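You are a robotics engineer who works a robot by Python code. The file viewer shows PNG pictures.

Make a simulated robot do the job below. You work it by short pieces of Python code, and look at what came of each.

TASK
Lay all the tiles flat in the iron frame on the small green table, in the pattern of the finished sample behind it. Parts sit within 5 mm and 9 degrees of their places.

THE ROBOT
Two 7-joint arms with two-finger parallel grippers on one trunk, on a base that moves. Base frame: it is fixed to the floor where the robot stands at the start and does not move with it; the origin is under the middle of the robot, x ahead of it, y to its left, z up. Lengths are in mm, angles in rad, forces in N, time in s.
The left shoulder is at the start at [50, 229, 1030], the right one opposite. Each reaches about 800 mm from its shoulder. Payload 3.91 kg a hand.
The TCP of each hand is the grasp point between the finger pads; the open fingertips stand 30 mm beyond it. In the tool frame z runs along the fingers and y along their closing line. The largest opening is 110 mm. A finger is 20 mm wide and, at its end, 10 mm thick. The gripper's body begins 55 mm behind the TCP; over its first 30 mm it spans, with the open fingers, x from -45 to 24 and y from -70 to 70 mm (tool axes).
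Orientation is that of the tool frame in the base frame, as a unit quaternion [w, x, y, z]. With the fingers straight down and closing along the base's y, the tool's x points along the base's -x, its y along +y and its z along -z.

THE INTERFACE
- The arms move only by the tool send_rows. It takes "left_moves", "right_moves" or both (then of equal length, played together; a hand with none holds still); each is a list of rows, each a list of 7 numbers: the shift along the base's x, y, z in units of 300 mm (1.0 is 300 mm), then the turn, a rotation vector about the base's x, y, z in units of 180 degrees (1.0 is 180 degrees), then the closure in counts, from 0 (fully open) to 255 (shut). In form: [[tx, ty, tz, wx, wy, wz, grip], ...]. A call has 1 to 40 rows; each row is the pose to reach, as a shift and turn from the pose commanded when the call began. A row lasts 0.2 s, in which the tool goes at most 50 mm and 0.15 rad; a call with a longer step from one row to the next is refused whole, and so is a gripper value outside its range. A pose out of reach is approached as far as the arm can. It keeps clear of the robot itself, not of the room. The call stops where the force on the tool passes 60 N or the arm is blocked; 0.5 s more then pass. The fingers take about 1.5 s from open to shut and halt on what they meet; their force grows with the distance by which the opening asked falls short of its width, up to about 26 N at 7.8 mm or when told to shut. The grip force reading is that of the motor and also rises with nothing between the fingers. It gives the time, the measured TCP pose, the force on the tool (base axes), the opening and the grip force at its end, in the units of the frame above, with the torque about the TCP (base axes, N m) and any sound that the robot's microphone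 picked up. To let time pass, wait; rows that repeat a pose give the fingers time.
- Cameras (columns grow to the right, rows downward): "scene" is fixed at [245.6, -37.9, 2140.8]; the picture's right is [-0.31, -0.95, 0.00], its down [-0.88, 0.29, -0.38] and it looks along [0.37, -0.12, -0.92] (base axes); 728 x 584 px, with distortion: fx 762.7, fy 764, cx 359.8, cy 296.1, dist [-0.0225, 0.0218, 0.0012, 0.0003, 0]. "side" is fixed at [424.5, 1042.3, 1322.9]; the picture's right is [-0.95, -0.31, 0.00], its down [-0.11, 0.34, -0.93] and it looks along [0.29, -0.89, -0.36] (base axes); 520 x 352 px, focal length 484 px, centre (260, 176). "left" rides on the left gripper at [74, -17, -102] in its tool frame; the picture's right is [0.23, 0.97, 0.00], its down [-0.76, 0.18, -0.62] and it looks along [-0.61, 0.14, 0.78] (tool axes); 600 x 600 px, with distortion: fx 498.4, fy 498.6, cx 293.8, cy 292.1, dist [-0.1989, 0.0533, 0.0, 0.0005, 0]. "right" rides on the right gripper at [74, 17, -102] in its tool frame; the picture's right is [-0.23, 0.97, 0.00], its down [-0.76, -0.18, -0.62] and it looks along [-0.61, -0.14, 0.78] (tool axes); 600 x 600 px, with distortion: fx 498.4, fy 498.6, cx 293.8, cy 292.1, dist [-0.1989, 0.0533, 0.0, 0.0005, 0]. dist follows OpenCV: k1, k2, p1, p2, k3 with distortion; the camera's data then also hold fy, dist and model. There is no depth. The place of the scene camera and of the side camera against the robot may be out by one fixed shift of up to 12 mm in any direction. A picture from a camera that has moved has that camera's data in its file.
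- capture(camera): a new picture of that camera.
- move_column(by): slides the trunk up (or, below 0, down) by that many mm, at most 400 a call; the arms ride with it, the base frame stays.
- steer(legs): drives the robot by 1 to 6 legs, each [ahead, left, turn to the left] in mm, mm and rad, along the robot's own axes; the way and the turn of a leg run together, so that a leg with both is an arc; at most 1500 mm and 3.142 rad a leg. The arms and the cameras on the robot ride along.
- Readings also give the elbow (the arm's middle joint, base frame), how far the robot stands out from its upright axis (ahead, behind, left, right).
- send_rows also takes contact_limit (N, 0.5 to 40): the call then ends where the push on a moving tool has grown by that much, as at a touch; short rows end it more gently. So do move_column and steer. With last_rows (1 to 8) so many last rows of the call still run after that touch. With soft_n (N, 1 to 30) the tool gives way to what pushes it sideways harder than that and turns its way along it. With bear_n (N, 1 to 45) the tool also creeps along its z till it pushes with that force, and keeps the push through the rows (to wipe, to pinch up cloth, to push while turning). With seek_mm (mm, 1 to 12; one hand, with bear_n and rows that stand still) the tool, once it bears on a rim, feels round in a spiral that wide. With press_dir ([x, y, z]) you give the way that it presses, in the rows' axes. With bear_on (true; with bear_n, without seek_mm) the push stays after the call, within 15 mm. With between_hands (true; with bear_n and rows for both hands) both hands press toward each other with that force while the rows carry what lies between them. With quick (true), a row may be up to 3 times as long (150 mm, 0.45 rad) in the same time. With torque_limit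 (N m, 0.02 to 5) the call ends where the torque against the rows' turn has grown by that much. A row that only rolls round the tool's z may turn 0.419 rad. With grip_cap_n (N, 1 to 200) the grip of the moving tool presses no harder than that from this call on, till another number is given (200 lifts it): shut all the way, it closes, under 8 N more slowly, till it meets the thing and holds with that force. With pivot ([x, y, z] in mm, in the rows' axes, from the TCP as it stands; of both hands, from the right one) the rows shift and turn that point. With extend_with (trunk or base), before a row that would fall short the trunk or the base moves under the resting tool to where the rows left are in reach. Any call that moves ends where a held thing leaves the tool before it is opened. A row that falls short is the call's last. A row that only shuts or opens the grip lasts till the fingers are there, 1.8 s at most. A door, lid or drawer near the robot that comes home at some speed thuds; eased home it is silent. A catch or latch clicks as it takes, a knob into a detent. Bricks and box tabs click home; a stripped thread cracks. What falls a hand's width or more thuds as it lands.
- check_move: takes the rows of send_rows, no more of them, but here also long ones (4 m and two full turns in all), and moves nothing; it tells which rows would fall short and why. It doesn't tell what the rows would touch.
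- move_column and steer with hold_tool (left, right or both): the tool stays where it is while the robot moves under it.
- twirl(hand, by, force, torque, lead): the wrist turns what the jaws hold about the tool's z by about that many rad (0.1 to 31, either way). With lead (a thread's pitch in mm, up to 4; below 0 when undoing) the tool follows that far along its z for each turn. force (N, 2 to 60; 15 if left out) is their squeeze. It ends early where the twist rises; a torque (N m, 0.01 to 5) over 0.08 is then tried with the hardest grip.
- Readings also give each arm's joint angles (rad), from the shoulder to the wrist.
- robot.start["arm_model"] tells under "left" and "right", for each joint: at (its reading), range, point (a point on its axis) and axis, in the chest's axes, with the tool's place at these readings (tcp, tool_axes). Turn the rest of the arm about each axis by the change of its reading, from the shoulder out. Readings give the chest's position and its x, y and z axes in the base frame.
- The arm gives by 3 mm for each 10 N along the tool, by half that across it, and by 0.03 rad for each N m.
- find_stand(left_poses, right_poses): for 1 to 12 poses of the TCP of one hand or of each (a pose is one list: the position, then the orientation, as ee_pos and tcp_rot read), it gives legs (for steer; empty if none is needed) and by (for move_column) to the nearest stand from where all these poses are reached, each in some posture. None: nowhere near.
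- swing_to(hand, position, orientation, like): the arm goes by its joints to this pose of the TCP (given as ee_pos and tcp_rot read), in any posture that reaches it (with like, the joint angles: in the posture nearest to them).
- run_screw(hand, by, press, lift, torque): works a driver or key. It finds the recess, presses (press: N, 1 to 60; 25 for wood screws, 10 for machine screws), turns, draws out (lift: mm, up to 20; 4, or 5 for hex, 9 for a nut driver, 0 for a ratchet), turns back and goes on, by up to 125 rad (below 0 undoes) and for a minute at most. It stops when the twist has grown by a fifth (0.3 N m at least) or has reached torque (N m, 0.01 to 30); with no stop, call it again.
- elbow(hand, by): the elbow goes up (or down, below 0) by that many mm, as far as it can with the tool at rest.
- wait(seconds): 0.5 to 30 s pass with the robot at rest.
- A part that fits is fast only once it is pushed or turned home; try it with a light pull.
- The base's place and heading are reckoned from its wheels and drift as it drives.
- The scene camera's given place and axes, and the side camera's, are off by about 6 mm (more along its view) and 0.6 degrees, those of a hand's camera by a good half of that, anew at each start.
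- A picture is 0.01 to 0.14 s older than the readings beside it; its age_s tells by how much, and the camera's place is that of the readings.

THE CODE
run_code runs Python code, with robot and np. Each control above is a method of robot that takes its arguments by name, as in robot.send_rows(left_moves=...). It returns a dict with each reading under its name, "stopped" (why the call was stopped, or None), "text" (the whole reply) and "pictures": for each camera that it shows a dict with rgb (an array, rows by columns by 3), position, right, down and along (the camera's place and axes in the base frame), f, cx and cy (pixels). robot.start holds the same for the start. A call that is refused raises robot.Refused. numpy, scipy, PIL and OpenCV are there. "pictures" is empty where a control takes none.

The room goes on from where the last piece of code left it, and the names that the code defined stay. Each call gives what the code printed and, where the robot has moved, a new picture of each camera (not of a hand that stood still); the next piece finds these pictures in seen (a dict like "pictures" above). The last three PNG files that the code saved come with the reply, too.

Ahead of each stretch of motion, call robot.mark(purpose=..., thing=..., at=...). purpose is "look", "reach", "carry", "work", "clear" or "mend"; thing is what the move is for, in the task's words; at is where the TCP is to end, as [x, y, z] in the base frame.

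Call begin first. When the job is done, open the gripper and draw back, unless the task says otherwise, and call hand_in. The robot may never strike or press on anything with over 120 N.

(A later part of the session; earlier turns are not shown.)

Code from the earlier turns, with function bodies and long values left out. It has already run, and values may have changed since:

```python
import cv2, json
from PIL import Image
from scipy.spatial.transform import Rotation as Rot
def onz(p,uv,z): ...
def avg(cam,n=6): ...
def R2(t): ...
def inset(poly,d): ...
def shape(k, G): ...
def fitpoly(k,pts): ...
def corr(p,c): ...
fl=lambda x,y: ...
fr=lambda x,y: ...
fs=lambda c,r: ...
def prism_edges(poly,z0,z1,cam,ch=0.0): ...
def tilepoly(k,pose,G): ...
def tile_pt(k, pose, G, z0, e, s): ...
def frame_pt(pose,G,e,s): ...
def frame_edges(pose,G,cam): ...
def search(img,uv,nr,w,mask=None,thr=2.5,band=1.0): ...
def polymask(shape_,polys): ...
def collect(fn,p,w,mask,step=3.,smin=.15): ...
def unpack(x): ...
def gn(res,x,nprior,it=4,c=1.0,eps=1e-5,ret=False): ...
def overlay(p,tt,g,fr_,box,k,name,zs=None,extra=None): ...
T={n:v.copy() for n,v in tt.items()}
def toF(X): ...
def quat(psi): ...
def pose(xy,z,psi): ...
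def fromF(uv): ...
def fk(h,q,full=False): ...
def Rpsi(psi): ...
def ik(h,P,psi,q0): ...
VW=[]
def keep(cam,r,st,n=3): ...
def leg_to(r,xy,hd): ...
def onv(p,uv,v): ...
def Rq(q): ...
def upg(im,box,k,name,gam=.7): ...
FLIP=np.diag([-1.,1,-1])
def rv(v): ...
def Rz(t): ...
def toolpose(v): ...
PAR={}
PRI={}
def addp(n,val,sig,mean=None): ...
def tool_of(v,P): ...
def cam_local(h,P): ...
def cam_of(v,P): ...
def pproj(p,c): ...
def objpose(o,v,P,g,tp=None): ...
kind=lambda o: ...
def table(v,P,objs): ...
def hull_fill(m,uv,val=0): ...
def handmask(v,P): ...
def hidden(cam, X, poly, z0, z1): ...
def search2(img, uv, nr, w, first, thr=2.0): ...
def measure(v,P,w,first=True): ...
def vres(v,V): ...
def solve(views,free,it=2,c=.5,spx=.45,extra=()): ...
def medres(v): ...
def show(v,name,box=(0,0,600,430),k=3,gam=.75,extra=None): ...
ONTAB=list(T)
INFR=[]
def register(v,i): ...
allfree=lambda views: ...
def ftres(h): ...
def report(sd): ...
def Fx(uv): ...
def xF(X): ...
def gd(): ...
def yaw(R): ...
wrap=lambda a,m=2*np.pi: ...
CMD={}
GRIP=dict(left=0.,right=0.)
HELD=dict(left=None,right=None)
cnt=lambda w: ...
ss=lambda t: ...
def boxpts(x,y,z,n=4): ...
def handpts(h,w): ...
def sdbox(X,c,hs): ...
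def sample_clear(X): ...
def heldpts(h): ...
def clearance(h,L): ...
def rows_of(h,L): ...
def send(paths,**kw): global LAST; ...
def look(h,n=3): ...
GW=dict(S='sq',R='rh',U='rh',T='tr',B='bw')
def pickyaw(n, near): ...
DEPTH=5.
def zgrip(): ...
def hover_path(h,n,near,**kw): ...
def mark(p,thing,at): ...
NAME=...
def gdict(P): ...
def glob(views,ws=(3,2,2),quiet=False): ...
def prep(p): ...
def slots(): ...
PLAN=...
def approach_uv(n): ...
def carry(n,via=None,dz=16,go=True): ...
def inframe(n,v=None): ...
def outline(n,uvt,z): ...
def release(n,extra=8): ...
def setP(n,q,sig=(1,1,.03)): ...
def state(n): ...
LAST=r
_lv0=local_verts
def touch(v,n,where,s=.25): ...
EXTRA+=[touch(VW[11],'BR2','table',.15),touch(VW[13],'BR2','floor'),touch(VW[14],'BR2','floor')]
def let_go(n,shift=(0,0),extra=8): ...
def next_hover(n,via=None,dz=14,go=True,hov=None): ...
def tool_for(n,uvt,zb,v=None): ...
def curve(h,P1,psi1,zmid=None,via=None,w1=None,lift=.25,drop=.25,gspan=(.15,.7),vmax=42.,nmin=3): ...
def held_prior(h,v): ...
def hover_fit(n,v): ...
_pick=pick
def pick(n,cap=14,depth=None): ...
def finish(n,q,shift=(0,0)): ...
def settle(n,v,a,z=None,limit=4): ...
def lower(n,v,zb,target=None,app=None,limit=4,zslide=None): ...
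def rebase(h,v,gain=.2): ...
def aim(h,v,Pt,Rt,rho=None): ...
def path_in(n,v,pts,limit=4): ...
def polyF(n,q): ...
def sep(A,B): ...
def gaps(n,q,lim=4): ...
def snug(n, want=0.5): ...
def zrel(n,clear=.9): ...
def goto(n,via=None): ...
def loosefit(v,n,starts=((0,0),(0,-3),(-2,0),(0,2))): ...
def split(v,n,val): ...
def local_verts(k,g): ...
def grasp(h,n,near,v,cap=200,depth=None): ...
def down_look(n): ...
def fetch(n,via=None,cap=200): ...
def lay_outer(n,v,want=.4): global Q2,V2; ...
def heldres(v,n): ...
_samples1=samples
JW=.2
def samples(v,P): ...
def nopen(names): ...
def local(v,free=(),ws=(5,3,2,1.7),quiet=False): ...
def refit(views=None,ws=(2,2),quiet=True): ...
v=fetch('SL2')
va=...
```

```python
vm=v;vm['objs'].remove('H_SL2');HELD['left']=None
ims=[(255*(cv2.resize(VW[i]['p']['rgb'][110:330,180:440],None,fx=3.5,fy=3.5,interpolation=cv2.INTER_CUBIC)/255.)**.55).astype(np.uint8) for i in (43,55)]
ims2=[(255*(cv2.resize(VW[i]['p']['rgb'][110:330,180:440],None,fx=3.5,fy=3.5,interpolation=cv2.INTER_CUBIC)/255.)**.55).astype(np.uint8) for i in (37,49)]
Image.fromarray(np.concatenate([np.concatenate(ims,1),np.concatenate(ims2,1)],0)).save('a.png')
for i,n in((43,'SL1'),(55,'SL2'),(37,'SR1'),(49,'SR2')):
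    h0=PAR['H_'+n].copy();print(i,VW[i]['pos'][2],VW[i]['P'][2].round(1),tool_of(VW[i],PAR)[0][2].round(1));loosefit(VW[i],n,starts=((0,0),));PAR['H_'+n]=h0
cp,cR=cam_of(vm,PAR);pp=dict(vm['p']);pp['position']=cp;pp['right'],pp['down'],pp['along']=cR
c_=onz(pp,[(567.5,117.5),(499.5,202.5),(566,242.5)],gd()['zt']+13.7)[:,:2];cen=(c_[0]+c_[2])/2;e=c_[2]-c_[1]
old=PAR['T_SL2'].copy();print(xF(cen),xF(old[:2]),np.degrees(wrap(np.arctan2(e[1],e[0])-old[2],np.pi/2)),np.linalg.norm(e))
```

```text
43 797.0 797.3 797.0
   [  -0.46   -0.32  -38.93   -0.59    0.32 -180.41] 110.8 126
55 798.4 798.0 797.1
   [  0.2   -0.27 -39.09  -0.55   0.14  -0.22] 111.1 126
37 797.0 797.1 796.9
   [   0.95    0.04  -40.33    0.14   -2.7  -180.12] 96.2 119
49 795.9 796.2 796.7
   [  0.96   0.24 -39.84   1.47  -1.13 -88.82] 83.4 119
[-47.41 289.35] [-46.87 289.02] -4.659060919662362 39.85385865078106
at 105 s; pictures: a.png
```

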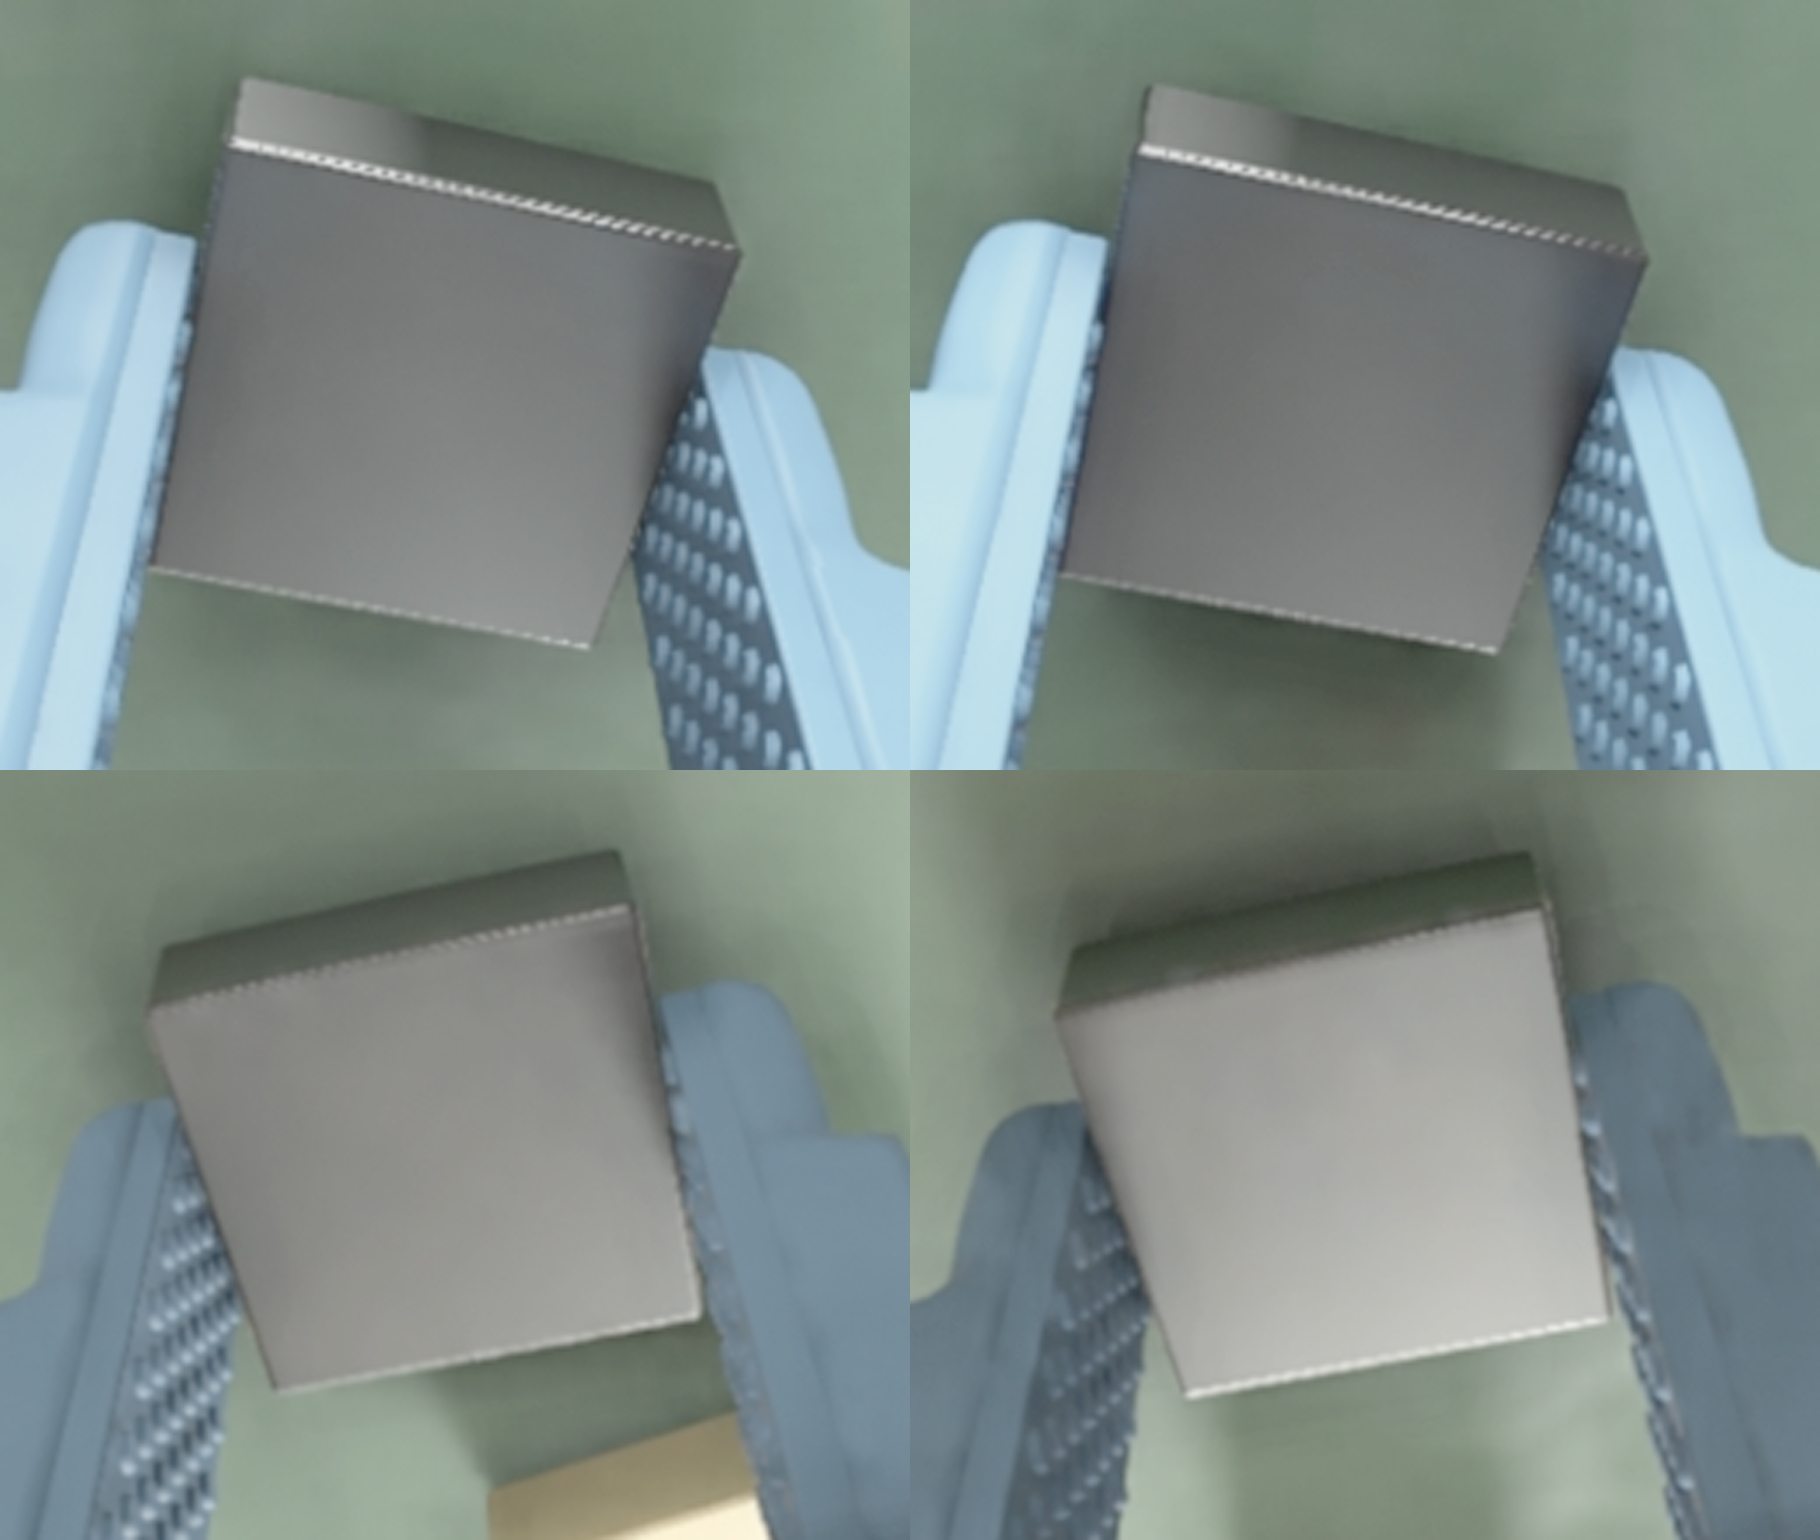

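```python
# the square gets a new place on the table; earlier views keep the old one
def rename(old,new):
    PAR[new]=PAR.pop(old);PRI[new]=PRI.pop(old)
    for v_ in VW: v_['objs']=[new if o==old else o for o in v_['objs']]
rename('T_SL2','T_SL2_old');rename('H_SL2','H_SL2_old');EXTRA.pop();EXTRA.append(touch(VW[55],'SL2_old','table',.2))
addp('T_SL2',np.r_[cen,old[2]+np.radians(-4.7)],[5,5,.2]);ONTAB.append('SL2');vm['objs'].append('T_SL2');local(vm,['T_SL2'],ws=(6,4,2,2))
t_,R_=tool_of(vm,PAR);CMD['left']=[t_.copy(),R_.copy()]
_send=send
def send(paths,**kw):
    r=_send(paths,**kw)
    if r['stopped']:
        for h in paths: CMD[h]=[np.array(r[h+'_ee_pos'],float),Rq(r[h+'_tcp_rot'])@FLIP]
    return r
DEPTH=8.;HOV=28.
L=curve('left',np.r_[PAR['T_SL2'][:2],zgrip()+HOV],pickyaw('SL2',0),zmid=CMD['left'][0][2],w1=57,drop=.4,lift=.01,gspan=(0,.6),nmin=7);print(clearance('left',L))
mark('mend',NAME['S'],L[-1][0]);send({'left':L})
_mark=mark
def mark(p,thing,at): _mark('mend' if p=='reach' else p,thing,at)
v1,ok=pick('SL2',cap=200);mark=_mark;show(v1,'c.png',k=2)
```

```text
view 56 res 0.43 tool-cmd [-0.09  0.7   0.07] [   3.7    1.1 -192.4] noise [-0.03  0.74 -0.16]
(207, 217)
left rows 7 t 107.1 pos [668.5, 147.1, 821.4] err [-2.4   1.64 -0.55] [ 3. -3. -6.] w 56.5 gf 0.0 F [-0.1, -0.1, 0.9] stop None
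view 57 res 0.32 tool-cmd [-1.31  0.85 -0.98] [ 3.  -1.  -5.7] noise [ 0.82 -0.06  0.09]
view 57 res 0.23 tool-cmd [-1.64  0.63 -0.84] [ 3.6 -2.1 -4.7] noise [ 0.48 -0.28  0.24]
left rows 6 t 109.0 pos [670.2, 144.9, 793.5] err [-0.99 -0.09 -0.71] [ 2.  1. -3.] w 40.3 gf 15.1 F [0.3, 0.4, 0.7] stop None
view 58 res 0.23 tool-cmd [-0.27 -0.07 -1.1 ] [ 2.6  0.9 -2.1] noise [-0.01  0.58 -0.68]
held SL2 [  0.01  -0.03 -35.43  -0.07  -0.11  -0.  ] prior [ -0.3    0.   -35.19] res 0.21
at 109 s; pictures: scene, left, side, c.png
```

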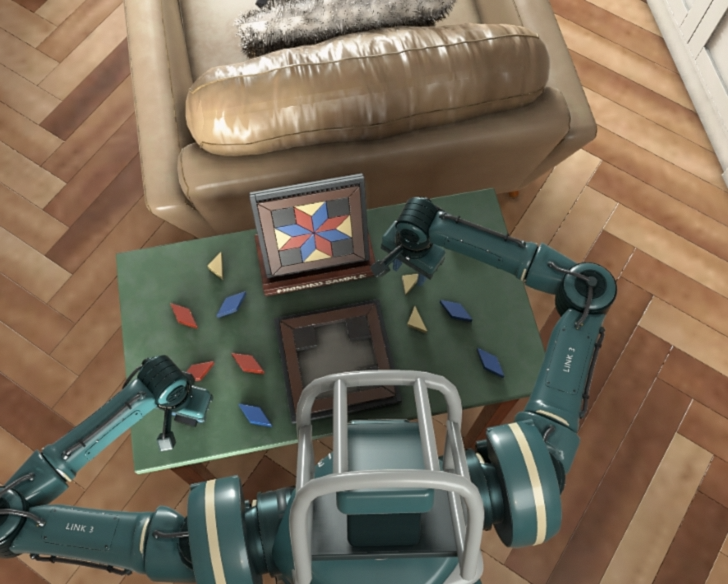

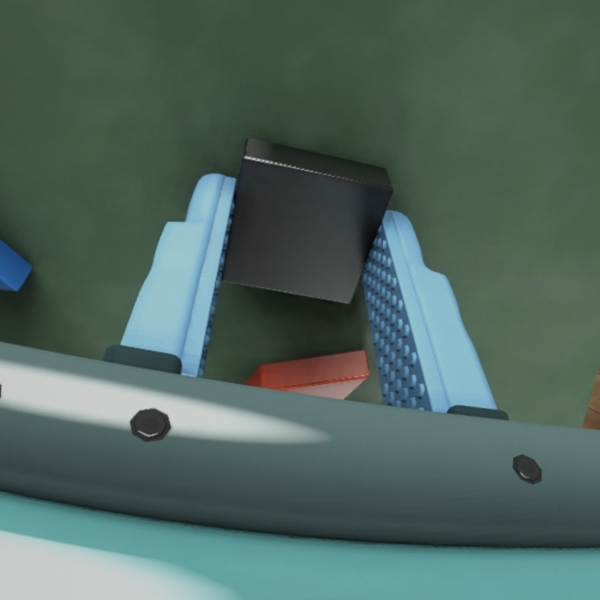

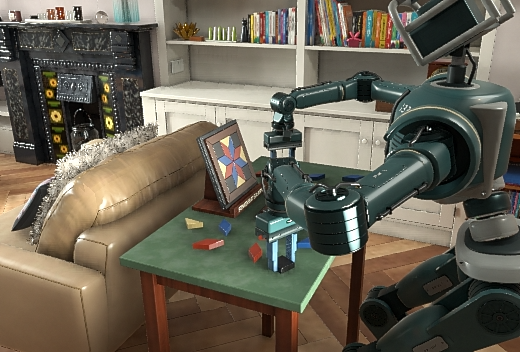

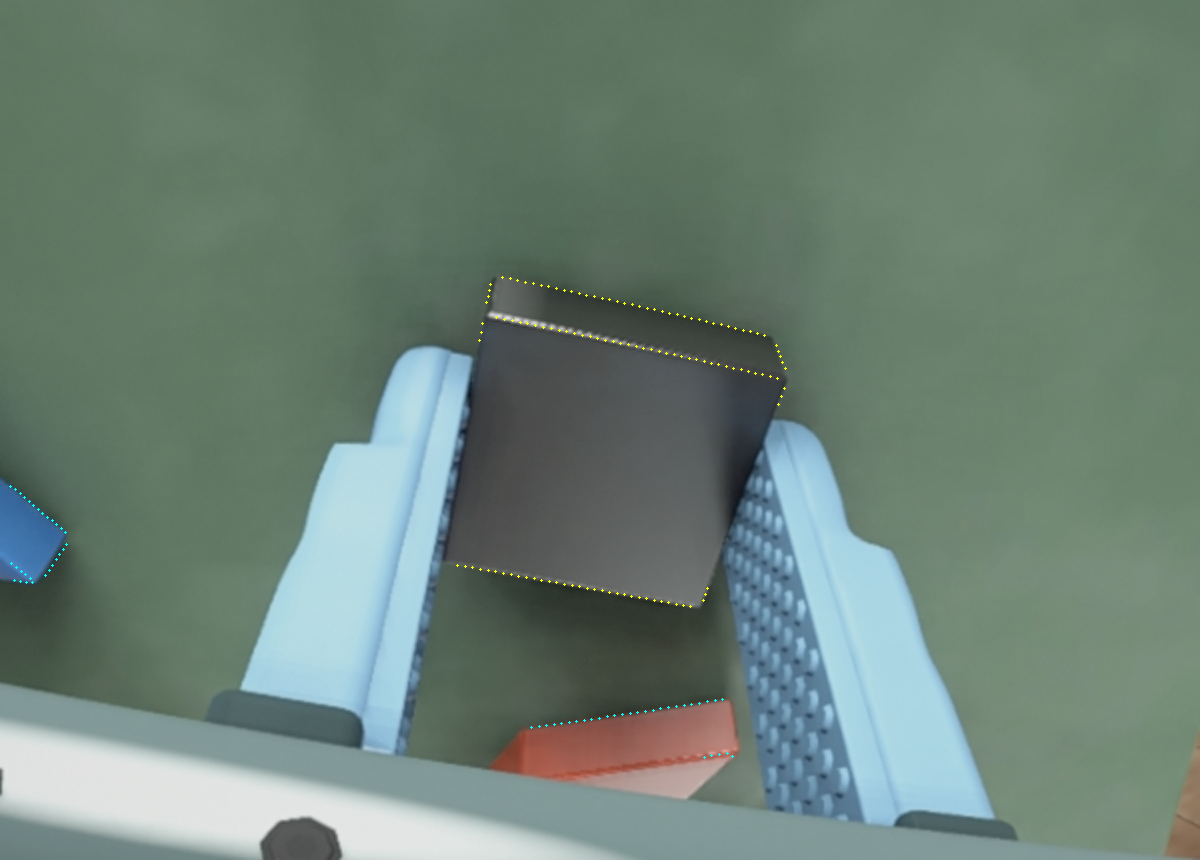

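```python
_lower=lower
def lower(n,v,zb,target=None,app=None,limit=4,zslide=None):
    return _lower(n,v,zb,target,app,limit,zslide=float(np.clip(zb+4,11,12.2)))
CMD['left'][0]=CMD['left'][0]+[-.3,.1,-.4]
v=carry('SL2')
if v and not LAST['stopped']:
    hover_fit('SL2',v);print(heldres(v,'SL2'));show(v,'a.png',k=2,gam=.6);va=lay_outer('SL2',v)
```

```text
clear (189, 107) 13
left rows 13 t 111.9 pos [640.7, -91.0, 825.2] err [0.18 0.53 0.94] [ 4.  2. -6.] w 40.3 gf 15.0 F [0.4, -0.6, -0.5] stop None
view 59 res 0.37 tool-cmd [-0.82  0.06  1.26] [ 2.5  2.3 -4.2] noise [-0.83  0.4   0.37]
held [ -0.92  -0.06 -35.9   -0.03  -0.11   0.01] at [-52.36  50.54  -0.23  19.83] want [-50.52  50.52   0.  ]
(0.85, 116)
left rows 8 t 113.9 pos [640.8, -88.7, 815.8] err [0.31 2.11 1.48] [2. 2. 3.] w 40.3 gf 15.4 F [-0.3, -0.1, 0.1] stop None
view 60 res 0.41 tool-cmd [0.27 0.61 0.88] [0.5 1.6 2. ] noise [-0.26 -0.85 -0.15]
tile moved in the fingers? 0.7512513156680307 (0.97, 92)
   [ -0.63   0.04 -37.66   0.03   1.03   0.42] 77.6 89
   [ -0.63   0.04 -37.66   0.03   1.04   0.41] 77.6 89
   [ -0.63   0.04 -37.66   0.03   1.03   0.42] 77.7 89
   [ -0.63   0.04 -37.66   0.03   1.04   0.42] 77.7 89
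down [-51.14  51.95   0.6    7.75] (0.97, 92) torque [0.0, -0.02, 0.0]
gaps {'BL1': -0.34, 'BL2': 1.01} zb 9.036651309134273
CHECK
at 114 s; pictures: scene, left, side, a.png, c.png
```

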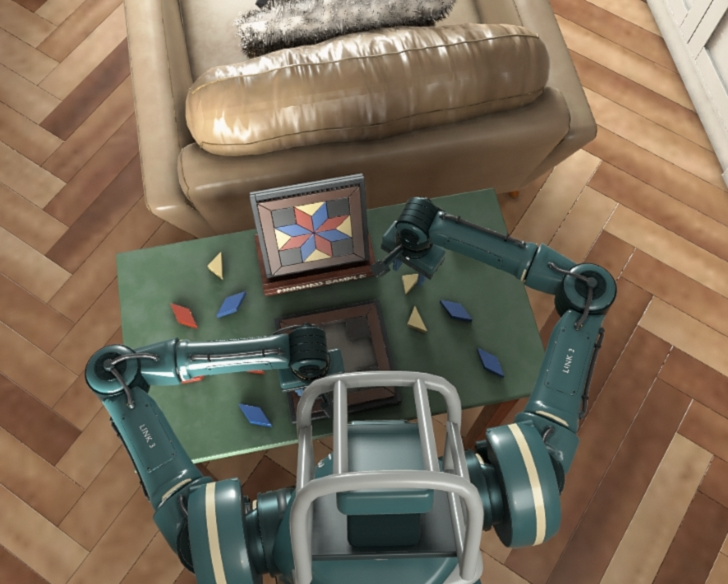

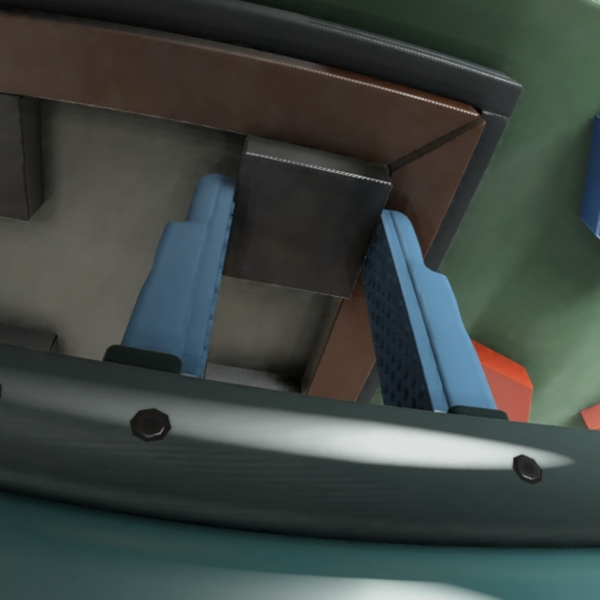

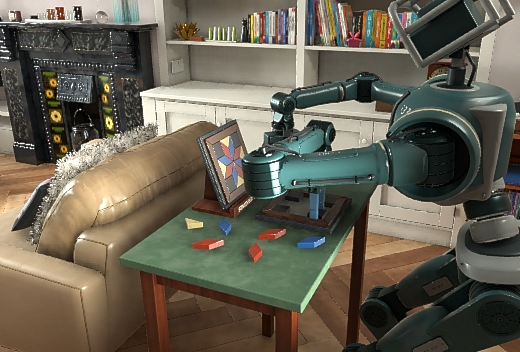

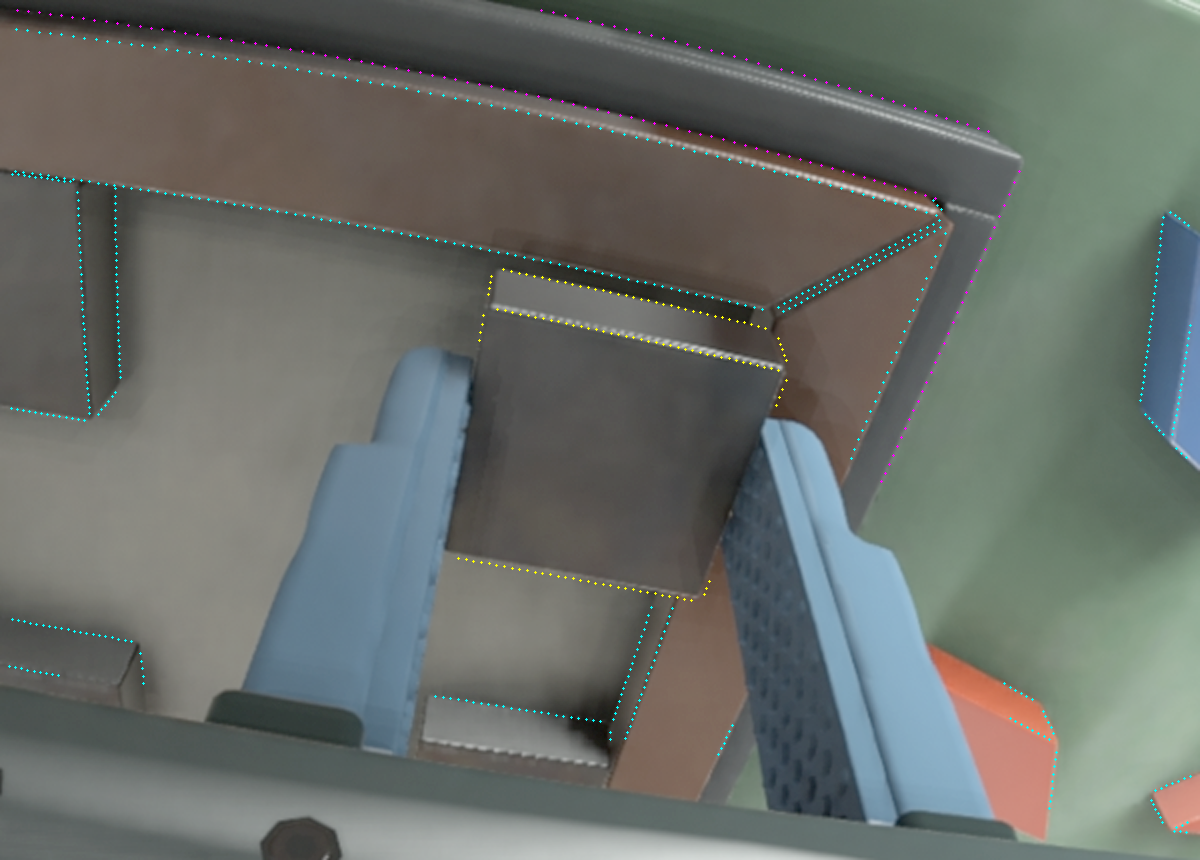

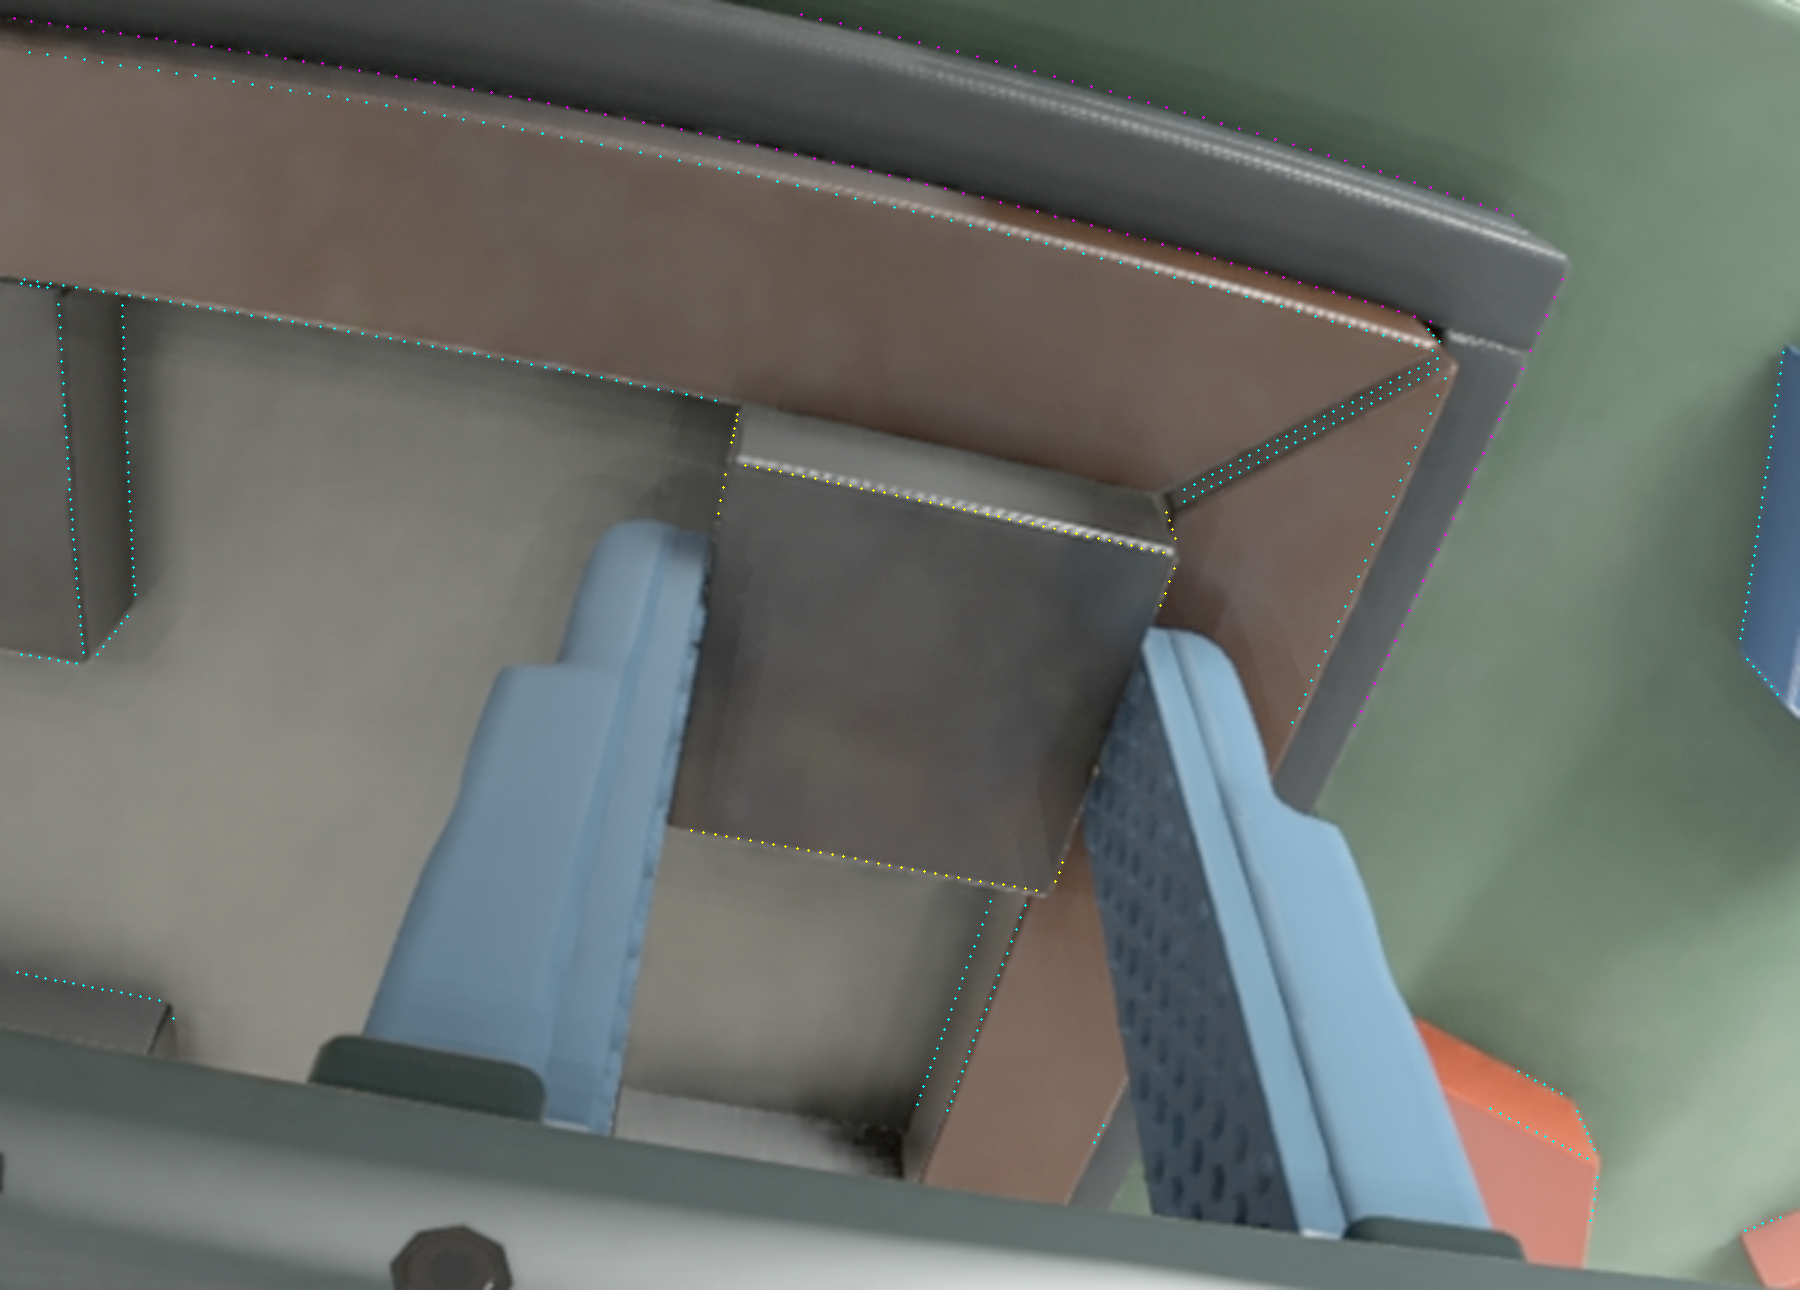

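```python
val=PAR[[o for o in V2['objs'] if o[0]=='H'][0]].copy();split(v,'SL2',val)
rebase('left',V2);q=Q2.copy();q[0]-=.5;q[1]-=.3
va=finish('SL2',q,shift=(-.6,-.2));print(gaps('SL2',inframe('SL2')));show(va,'a.png',gam=.6)
goto('TL1',via=(20,200))
refit(quiet=False)
```

```text
left rows 3 t 114.8 pos [640.4, -90.3, 814.7] err [0.47 0.51 0.2 ] [ 2. -0.  5.] w 49.5 gf 0.0 F [0.3, -0.1, 0.7] stop None
view 61 res 0.42 tool-cmd [ 0.44 -0.22  0.47] [1.4 0.3 2.6] noise [-0.12 -0.16  0.31]
SL2 [-51.   50.5] off [ 0.7 -1.2] 0.6 deg
{'BL1': 1.12, 'BL2': 1.2}
clear (17, 108) 18
left rows 18 t 118.6 pos [947.3, 25.4, 821.2] err [-0.86 -1.81 -0.75] [-2. -2. -2.] w 45.5 gf 0.0 F [0.5, -0.3, 0.0] stop None
view 62 res 0.18 tool-cmd [-0.02 -0.98  0.05] [-2.  -1.3 -3.1] noise [0.4  0.5  0.61]
[0.18, 0.15, 0.19, 0.22, 0.15, 0.2, 0.18, 0.21, 0.22, 0.38, 0.24, 0.33, 0.33, 0.34, 0.27, 0.61, 0.22, 0.23, 0.25, 0.28, 0.32, 0.48, 0.19, 0.22, 0.21, 0.25, 0.6, 0.54, 0.18, 0.19, 0.31, 0.45, 0.4, 0.31, 0.19, 0.17, 0.17, 0.2, 0.24, 0.21, 0.19, 0.34, 0.16, 0.16, 0.26, 0.25, 0.29, 0.2, 0.35, 0.31, 0.23, 0.22, 0.27, 0.14, 0.19, 0.28, 0.33, 0.21, 0.23, 0.27, 0.25, 0.26, 0.17]
{'sq': 41.12, 'rh': 28.92, 'tr': 28.72, 'bl': 184.91, 'bw': 20.83, 't': 14.06, 'zt': 758.01, 'fo': 208.14, 'fi': 187.95, 'fh': 17.58, 'ff': 11.49} [0.02 0.02 0.03 0.14 0.02 0.02 0.13 0.12 0.1  0.11 0.09]
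F [ 685.11 -147.62   -6.37] [0.11 0.09 0.  ]
st0 [-2.4  -0.27  0.08] [0.46 0.72 0.  ]
st1 [ 0.04 -0.6   0.04] [0.42 0.54 0.  ]
scene [ -0.11  -3.96 -13.63   0.25   0.46  -0.43] [3.64 3.72 0.79 0.14 0.13 0.04]
side [ 0.7  -7.76 -1.48  0.06  0.02  0.47] [2.83 2.35 3.32 0.09 0.13 0.07]
left [-2.78 -2.19  3.53 -0.08  0.06  0.12] [0.09 0.13 0.13 0.03 0.03 0.03]
right [-2.58  1.7  -3.2   0.34 -0.06 -0.17] [0.12 0.16 0.15 0.04 0.04 0.03]
[array([ 1. ,  1.3,  1.1,  4.5, -0.4,  0.5, -1.5,  1.7]), array([-0.1,  0.8,  0.6,  1.9, -1. ,  0.4, -0.9,  0.6])]
BR2 [  0.3 -83.5] off [ 0.3 -0.2] -0.0 deg
BL1 [-0.7 83.4] off [-0.7  0.2] -0.1 deg
BR1 [83.5 -0.5] off [ 0.3 -0.5] -0.0 deg
BL2 [-83.3  -0.2] off [-0.1 -0.2] -0.0 deg
SR1 [ 51.3 -51.9] off [-0.4 -0.2] 0.0 deg
SL1 [52.2 51.8] off [0.5 0.1] -0.1 deg
SR2 [-52.5 -52.4] off [-0.8 -0.7] 0.4 deg
SL2 [-50.9  50.6] off [ 0.7 -1. ] 0.5 deg
at 119 s; pictures: scene, left, side, a.png
```

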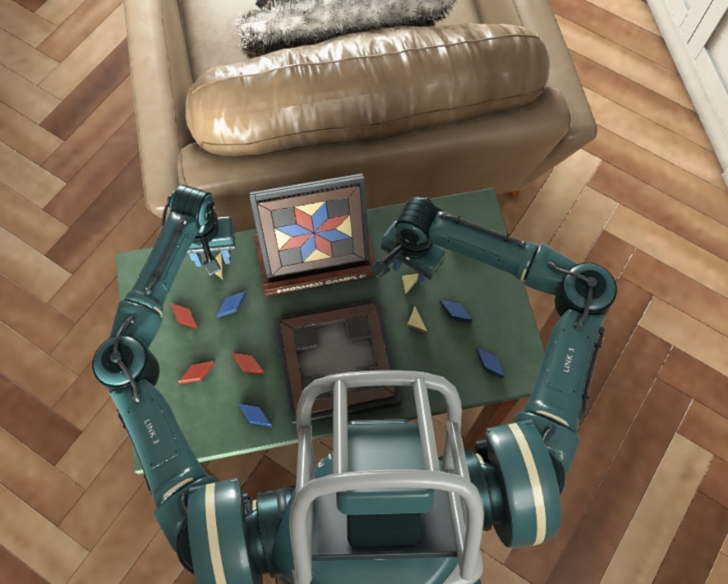

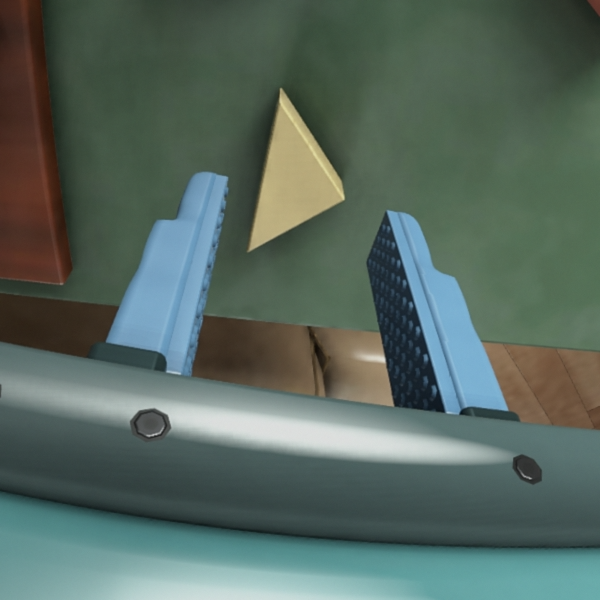

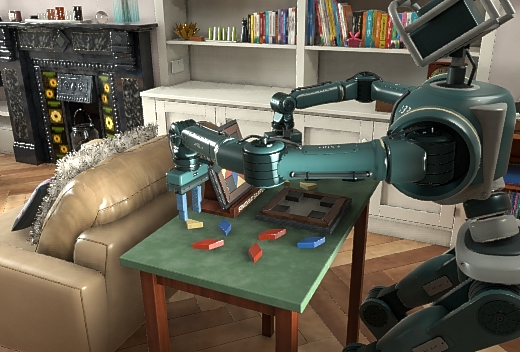

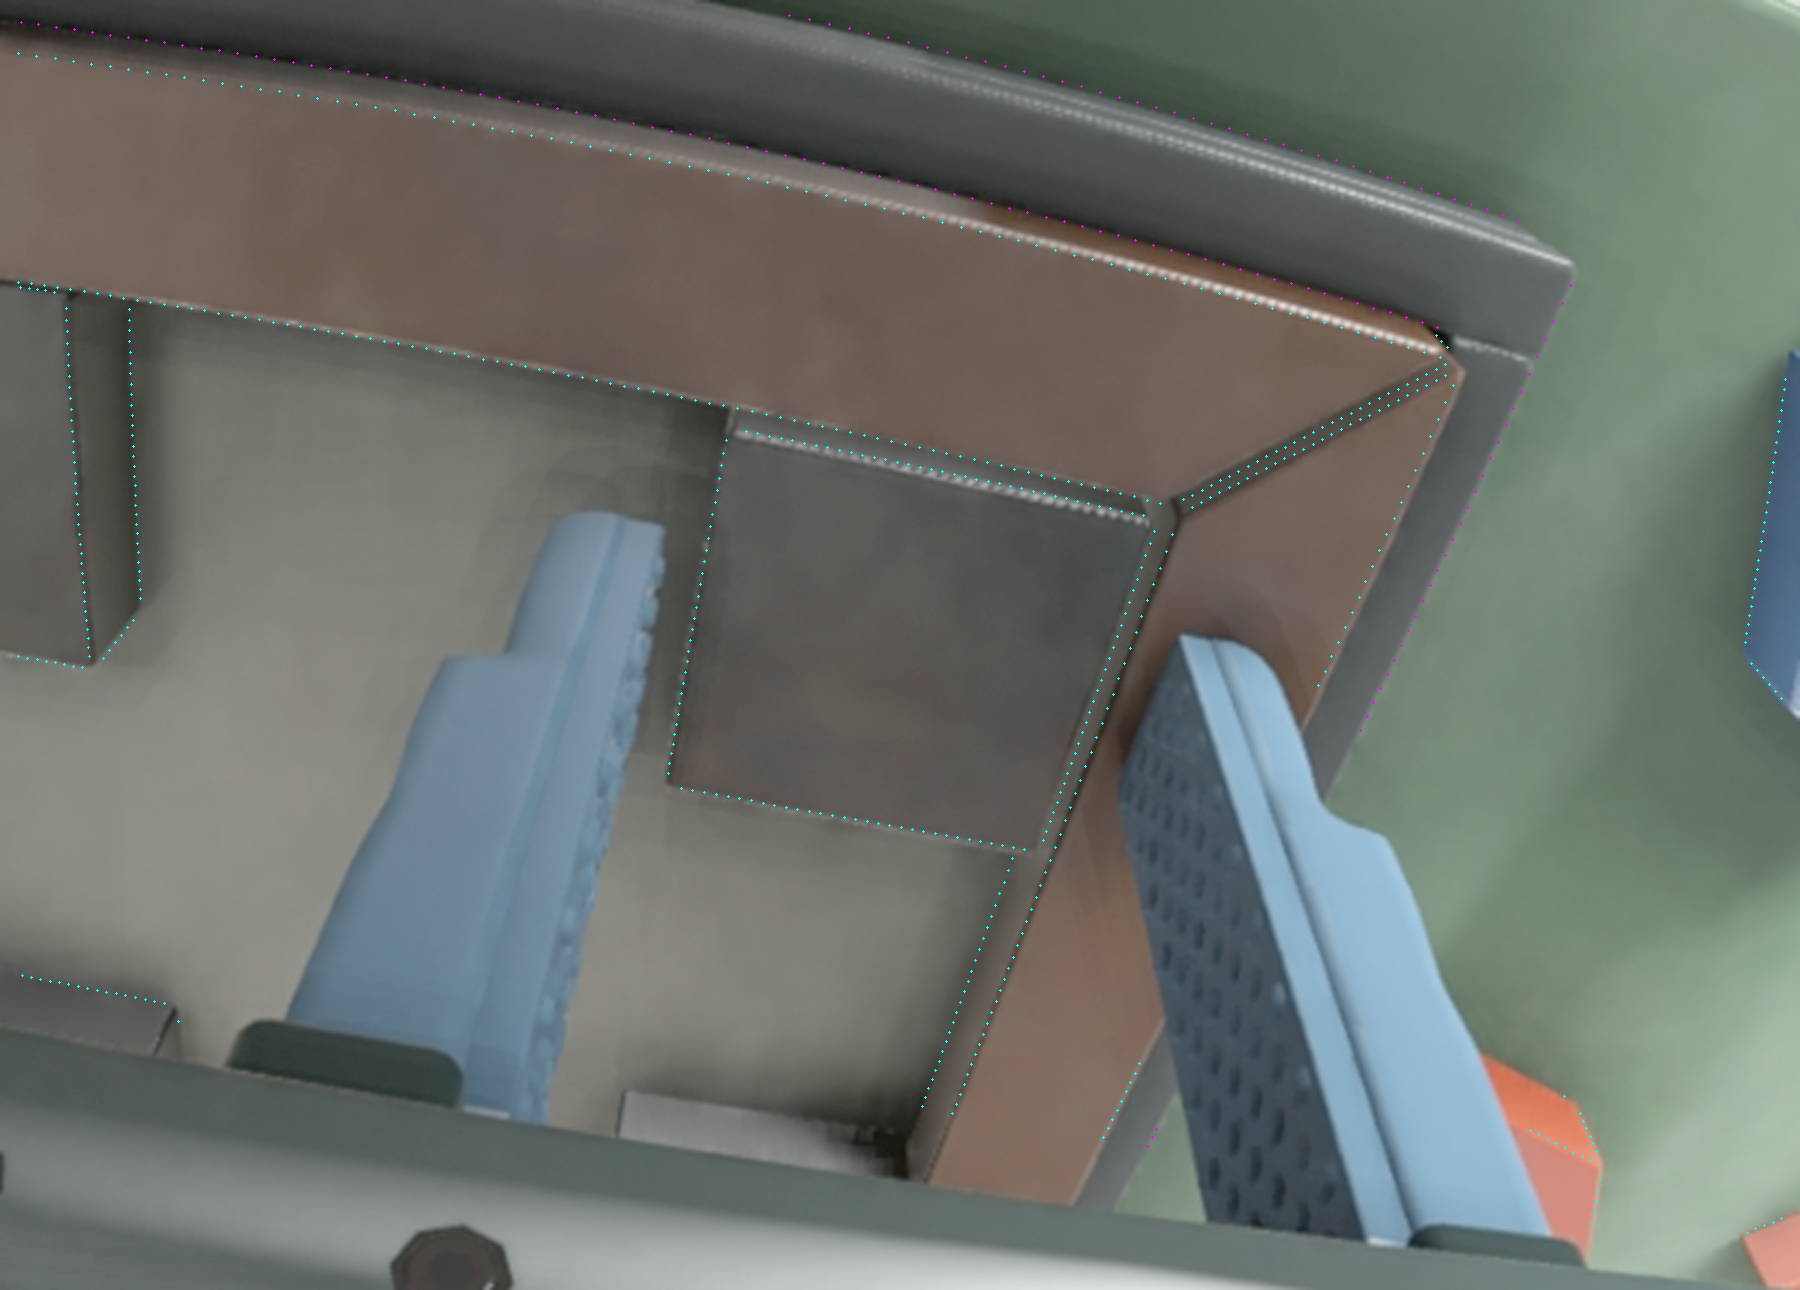

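```python
DEPTH=6.5;HOV=29.
def hover_fit(n,v):
    o='H_'+n;H0=PAR[o].copy();local(v,[o],ws=(5,3,2,2))
    if abs(PAR[o][0]-H0[0])>.45 or heldres(v,n)[0]<.7:
        print('shift in the fingers?',PAR[o]-H0);val=loosefit(v,n,starts=((0,0),(0,-2.5)))
        for v_ in VW:
            if v_ is not v and o in v_['objs']:
                o2='H_%s_%d'%(n,v_['id']);PAR[o2]=H0.copy();PRI[o2]=(PRI[o][0].copy(),PRI[o][1].copy());v_['objs'][v_['objs'].index(o)]=o2
        EXTRA[:]=[e for e in EXTRA if o not in e[1]]
        val[0]=.5*(val[0]+H0[0]);PRI[o]=(np.r_[H0[0],0,val[2],0,val[4]*.5,PRI[o][0][5]],np.array([.4,.15,1.,.006,.015,.005]));local(v,[o],ws=(3,2,2),quiet=True)
        PRI[o]=(PAR[o].copy(),np.array([.4,.15,.3,.006,.006,.005]))
    rebase(PLAN[n][0],v)
    print('held',PAR[o]*[1,1,1,57.3,57.3,57.3],'at',inframe(n,v)*[1,1,57.3,1],'want',approach_uv(n)*[1,1,57.3])
def fetch(n,via=None,cap=200):
    v1,ok=pick(n,cap=cap);show(v1,'c.png',(150,60,470,360),3)
    if not ok or medres(v1)>.6: print('CHECK pick');return None
    v=carry(n,via=via)
    if v is None or LAST['stopped']: return None
    hover_fit(n,v);print('heldres',heldres(v,n));show(v,'a.png',gam=.6)
    return v
def held_prior(h,v):
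    n=HELD[h];t,R=tool_of(v,PAR);q=PAR['T_'+n];loc=(np.r_[q[:2],gd()['zt']]-t)@R;tilt=Rot.from_matrix(R.T@Rz(yaw(R))).as_rotvec()
    m=PRI['H_'+n][0];m[0]=loc[0];m[2]=loc[2];m[4]=tilt[1];PRI['H_'+n][1][:]=[.8,.6 if n[0]=='T' else .15,.4,.008,.005,.006];PAR['H_'+n]=m.copy()
_pick2=_pick
def pick(n,cap=200,depth=None):
    v,ok=_pick2(n,cap,depth);o='H_'+n;PRI[o][0][[0,2]]=PAR[o][[0,2]];PRI[o][1][[0,2]]=[.5,.25]
    return v,abs(LAST[PLAN[n][0]+'_gripper_width']-gd()[GW[n[0]]])<3.5
v=fetch('TR2')
```

```text
view 63 res 0.15 tool-cmd [ 0.03 -0.83  0.13] [-3.1  2.2 -1.2] noise [-0.17  0.11  0.42]
view 63 res 0.15 tool-cmd [ 0.07 -0.79  0.13] [-3.2  2.4 -1.1] noise [-0.13  0.15  0.41]
right rows 6 t 120.5 pos [799.5, -331.9, 798.0] err [-1.34 -0.23  2.48] [-3.  4. -1.] w 27.9 gf 14.8 F [0.6, 0.5, 1.0] stop None
view 64 res 0.19 tool-cmd [-0.14 -1.14  1.28] [-2.7  3.3 -0.5] noise [ 0.36 -0.11 -0.41]
held TR2 [ -0.6    0.11 -38.79  -0.03   0.02   0.06] prior [ -0.65   0.   -38.79] res 0.18
clear (24, 186) 13
right rows 13 t 123.4 pos [678.8, -205.2, 827.9] err [-0.6  -1.07  0.56] [-10.   7.  -2.] w 28.0 gf 14.8 F [0.2, -0.2, -0.8] stop None
view 65 res 0.29 tool-cmd [-1.   -0.48  0.31] [-7.6  6.8 -0.4] noise [-0.38 -0.23 -0.26]
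held [ -0.61   0.09 -38.7    0.17   0.02  -0.11] at [ -1.18 -57.62  -0.2   19.47] want [ -0.   -56.69 360.03]
heldres (0.81, 113)
at 123 s; pictures: scene, right, side, c.png, a.png
```

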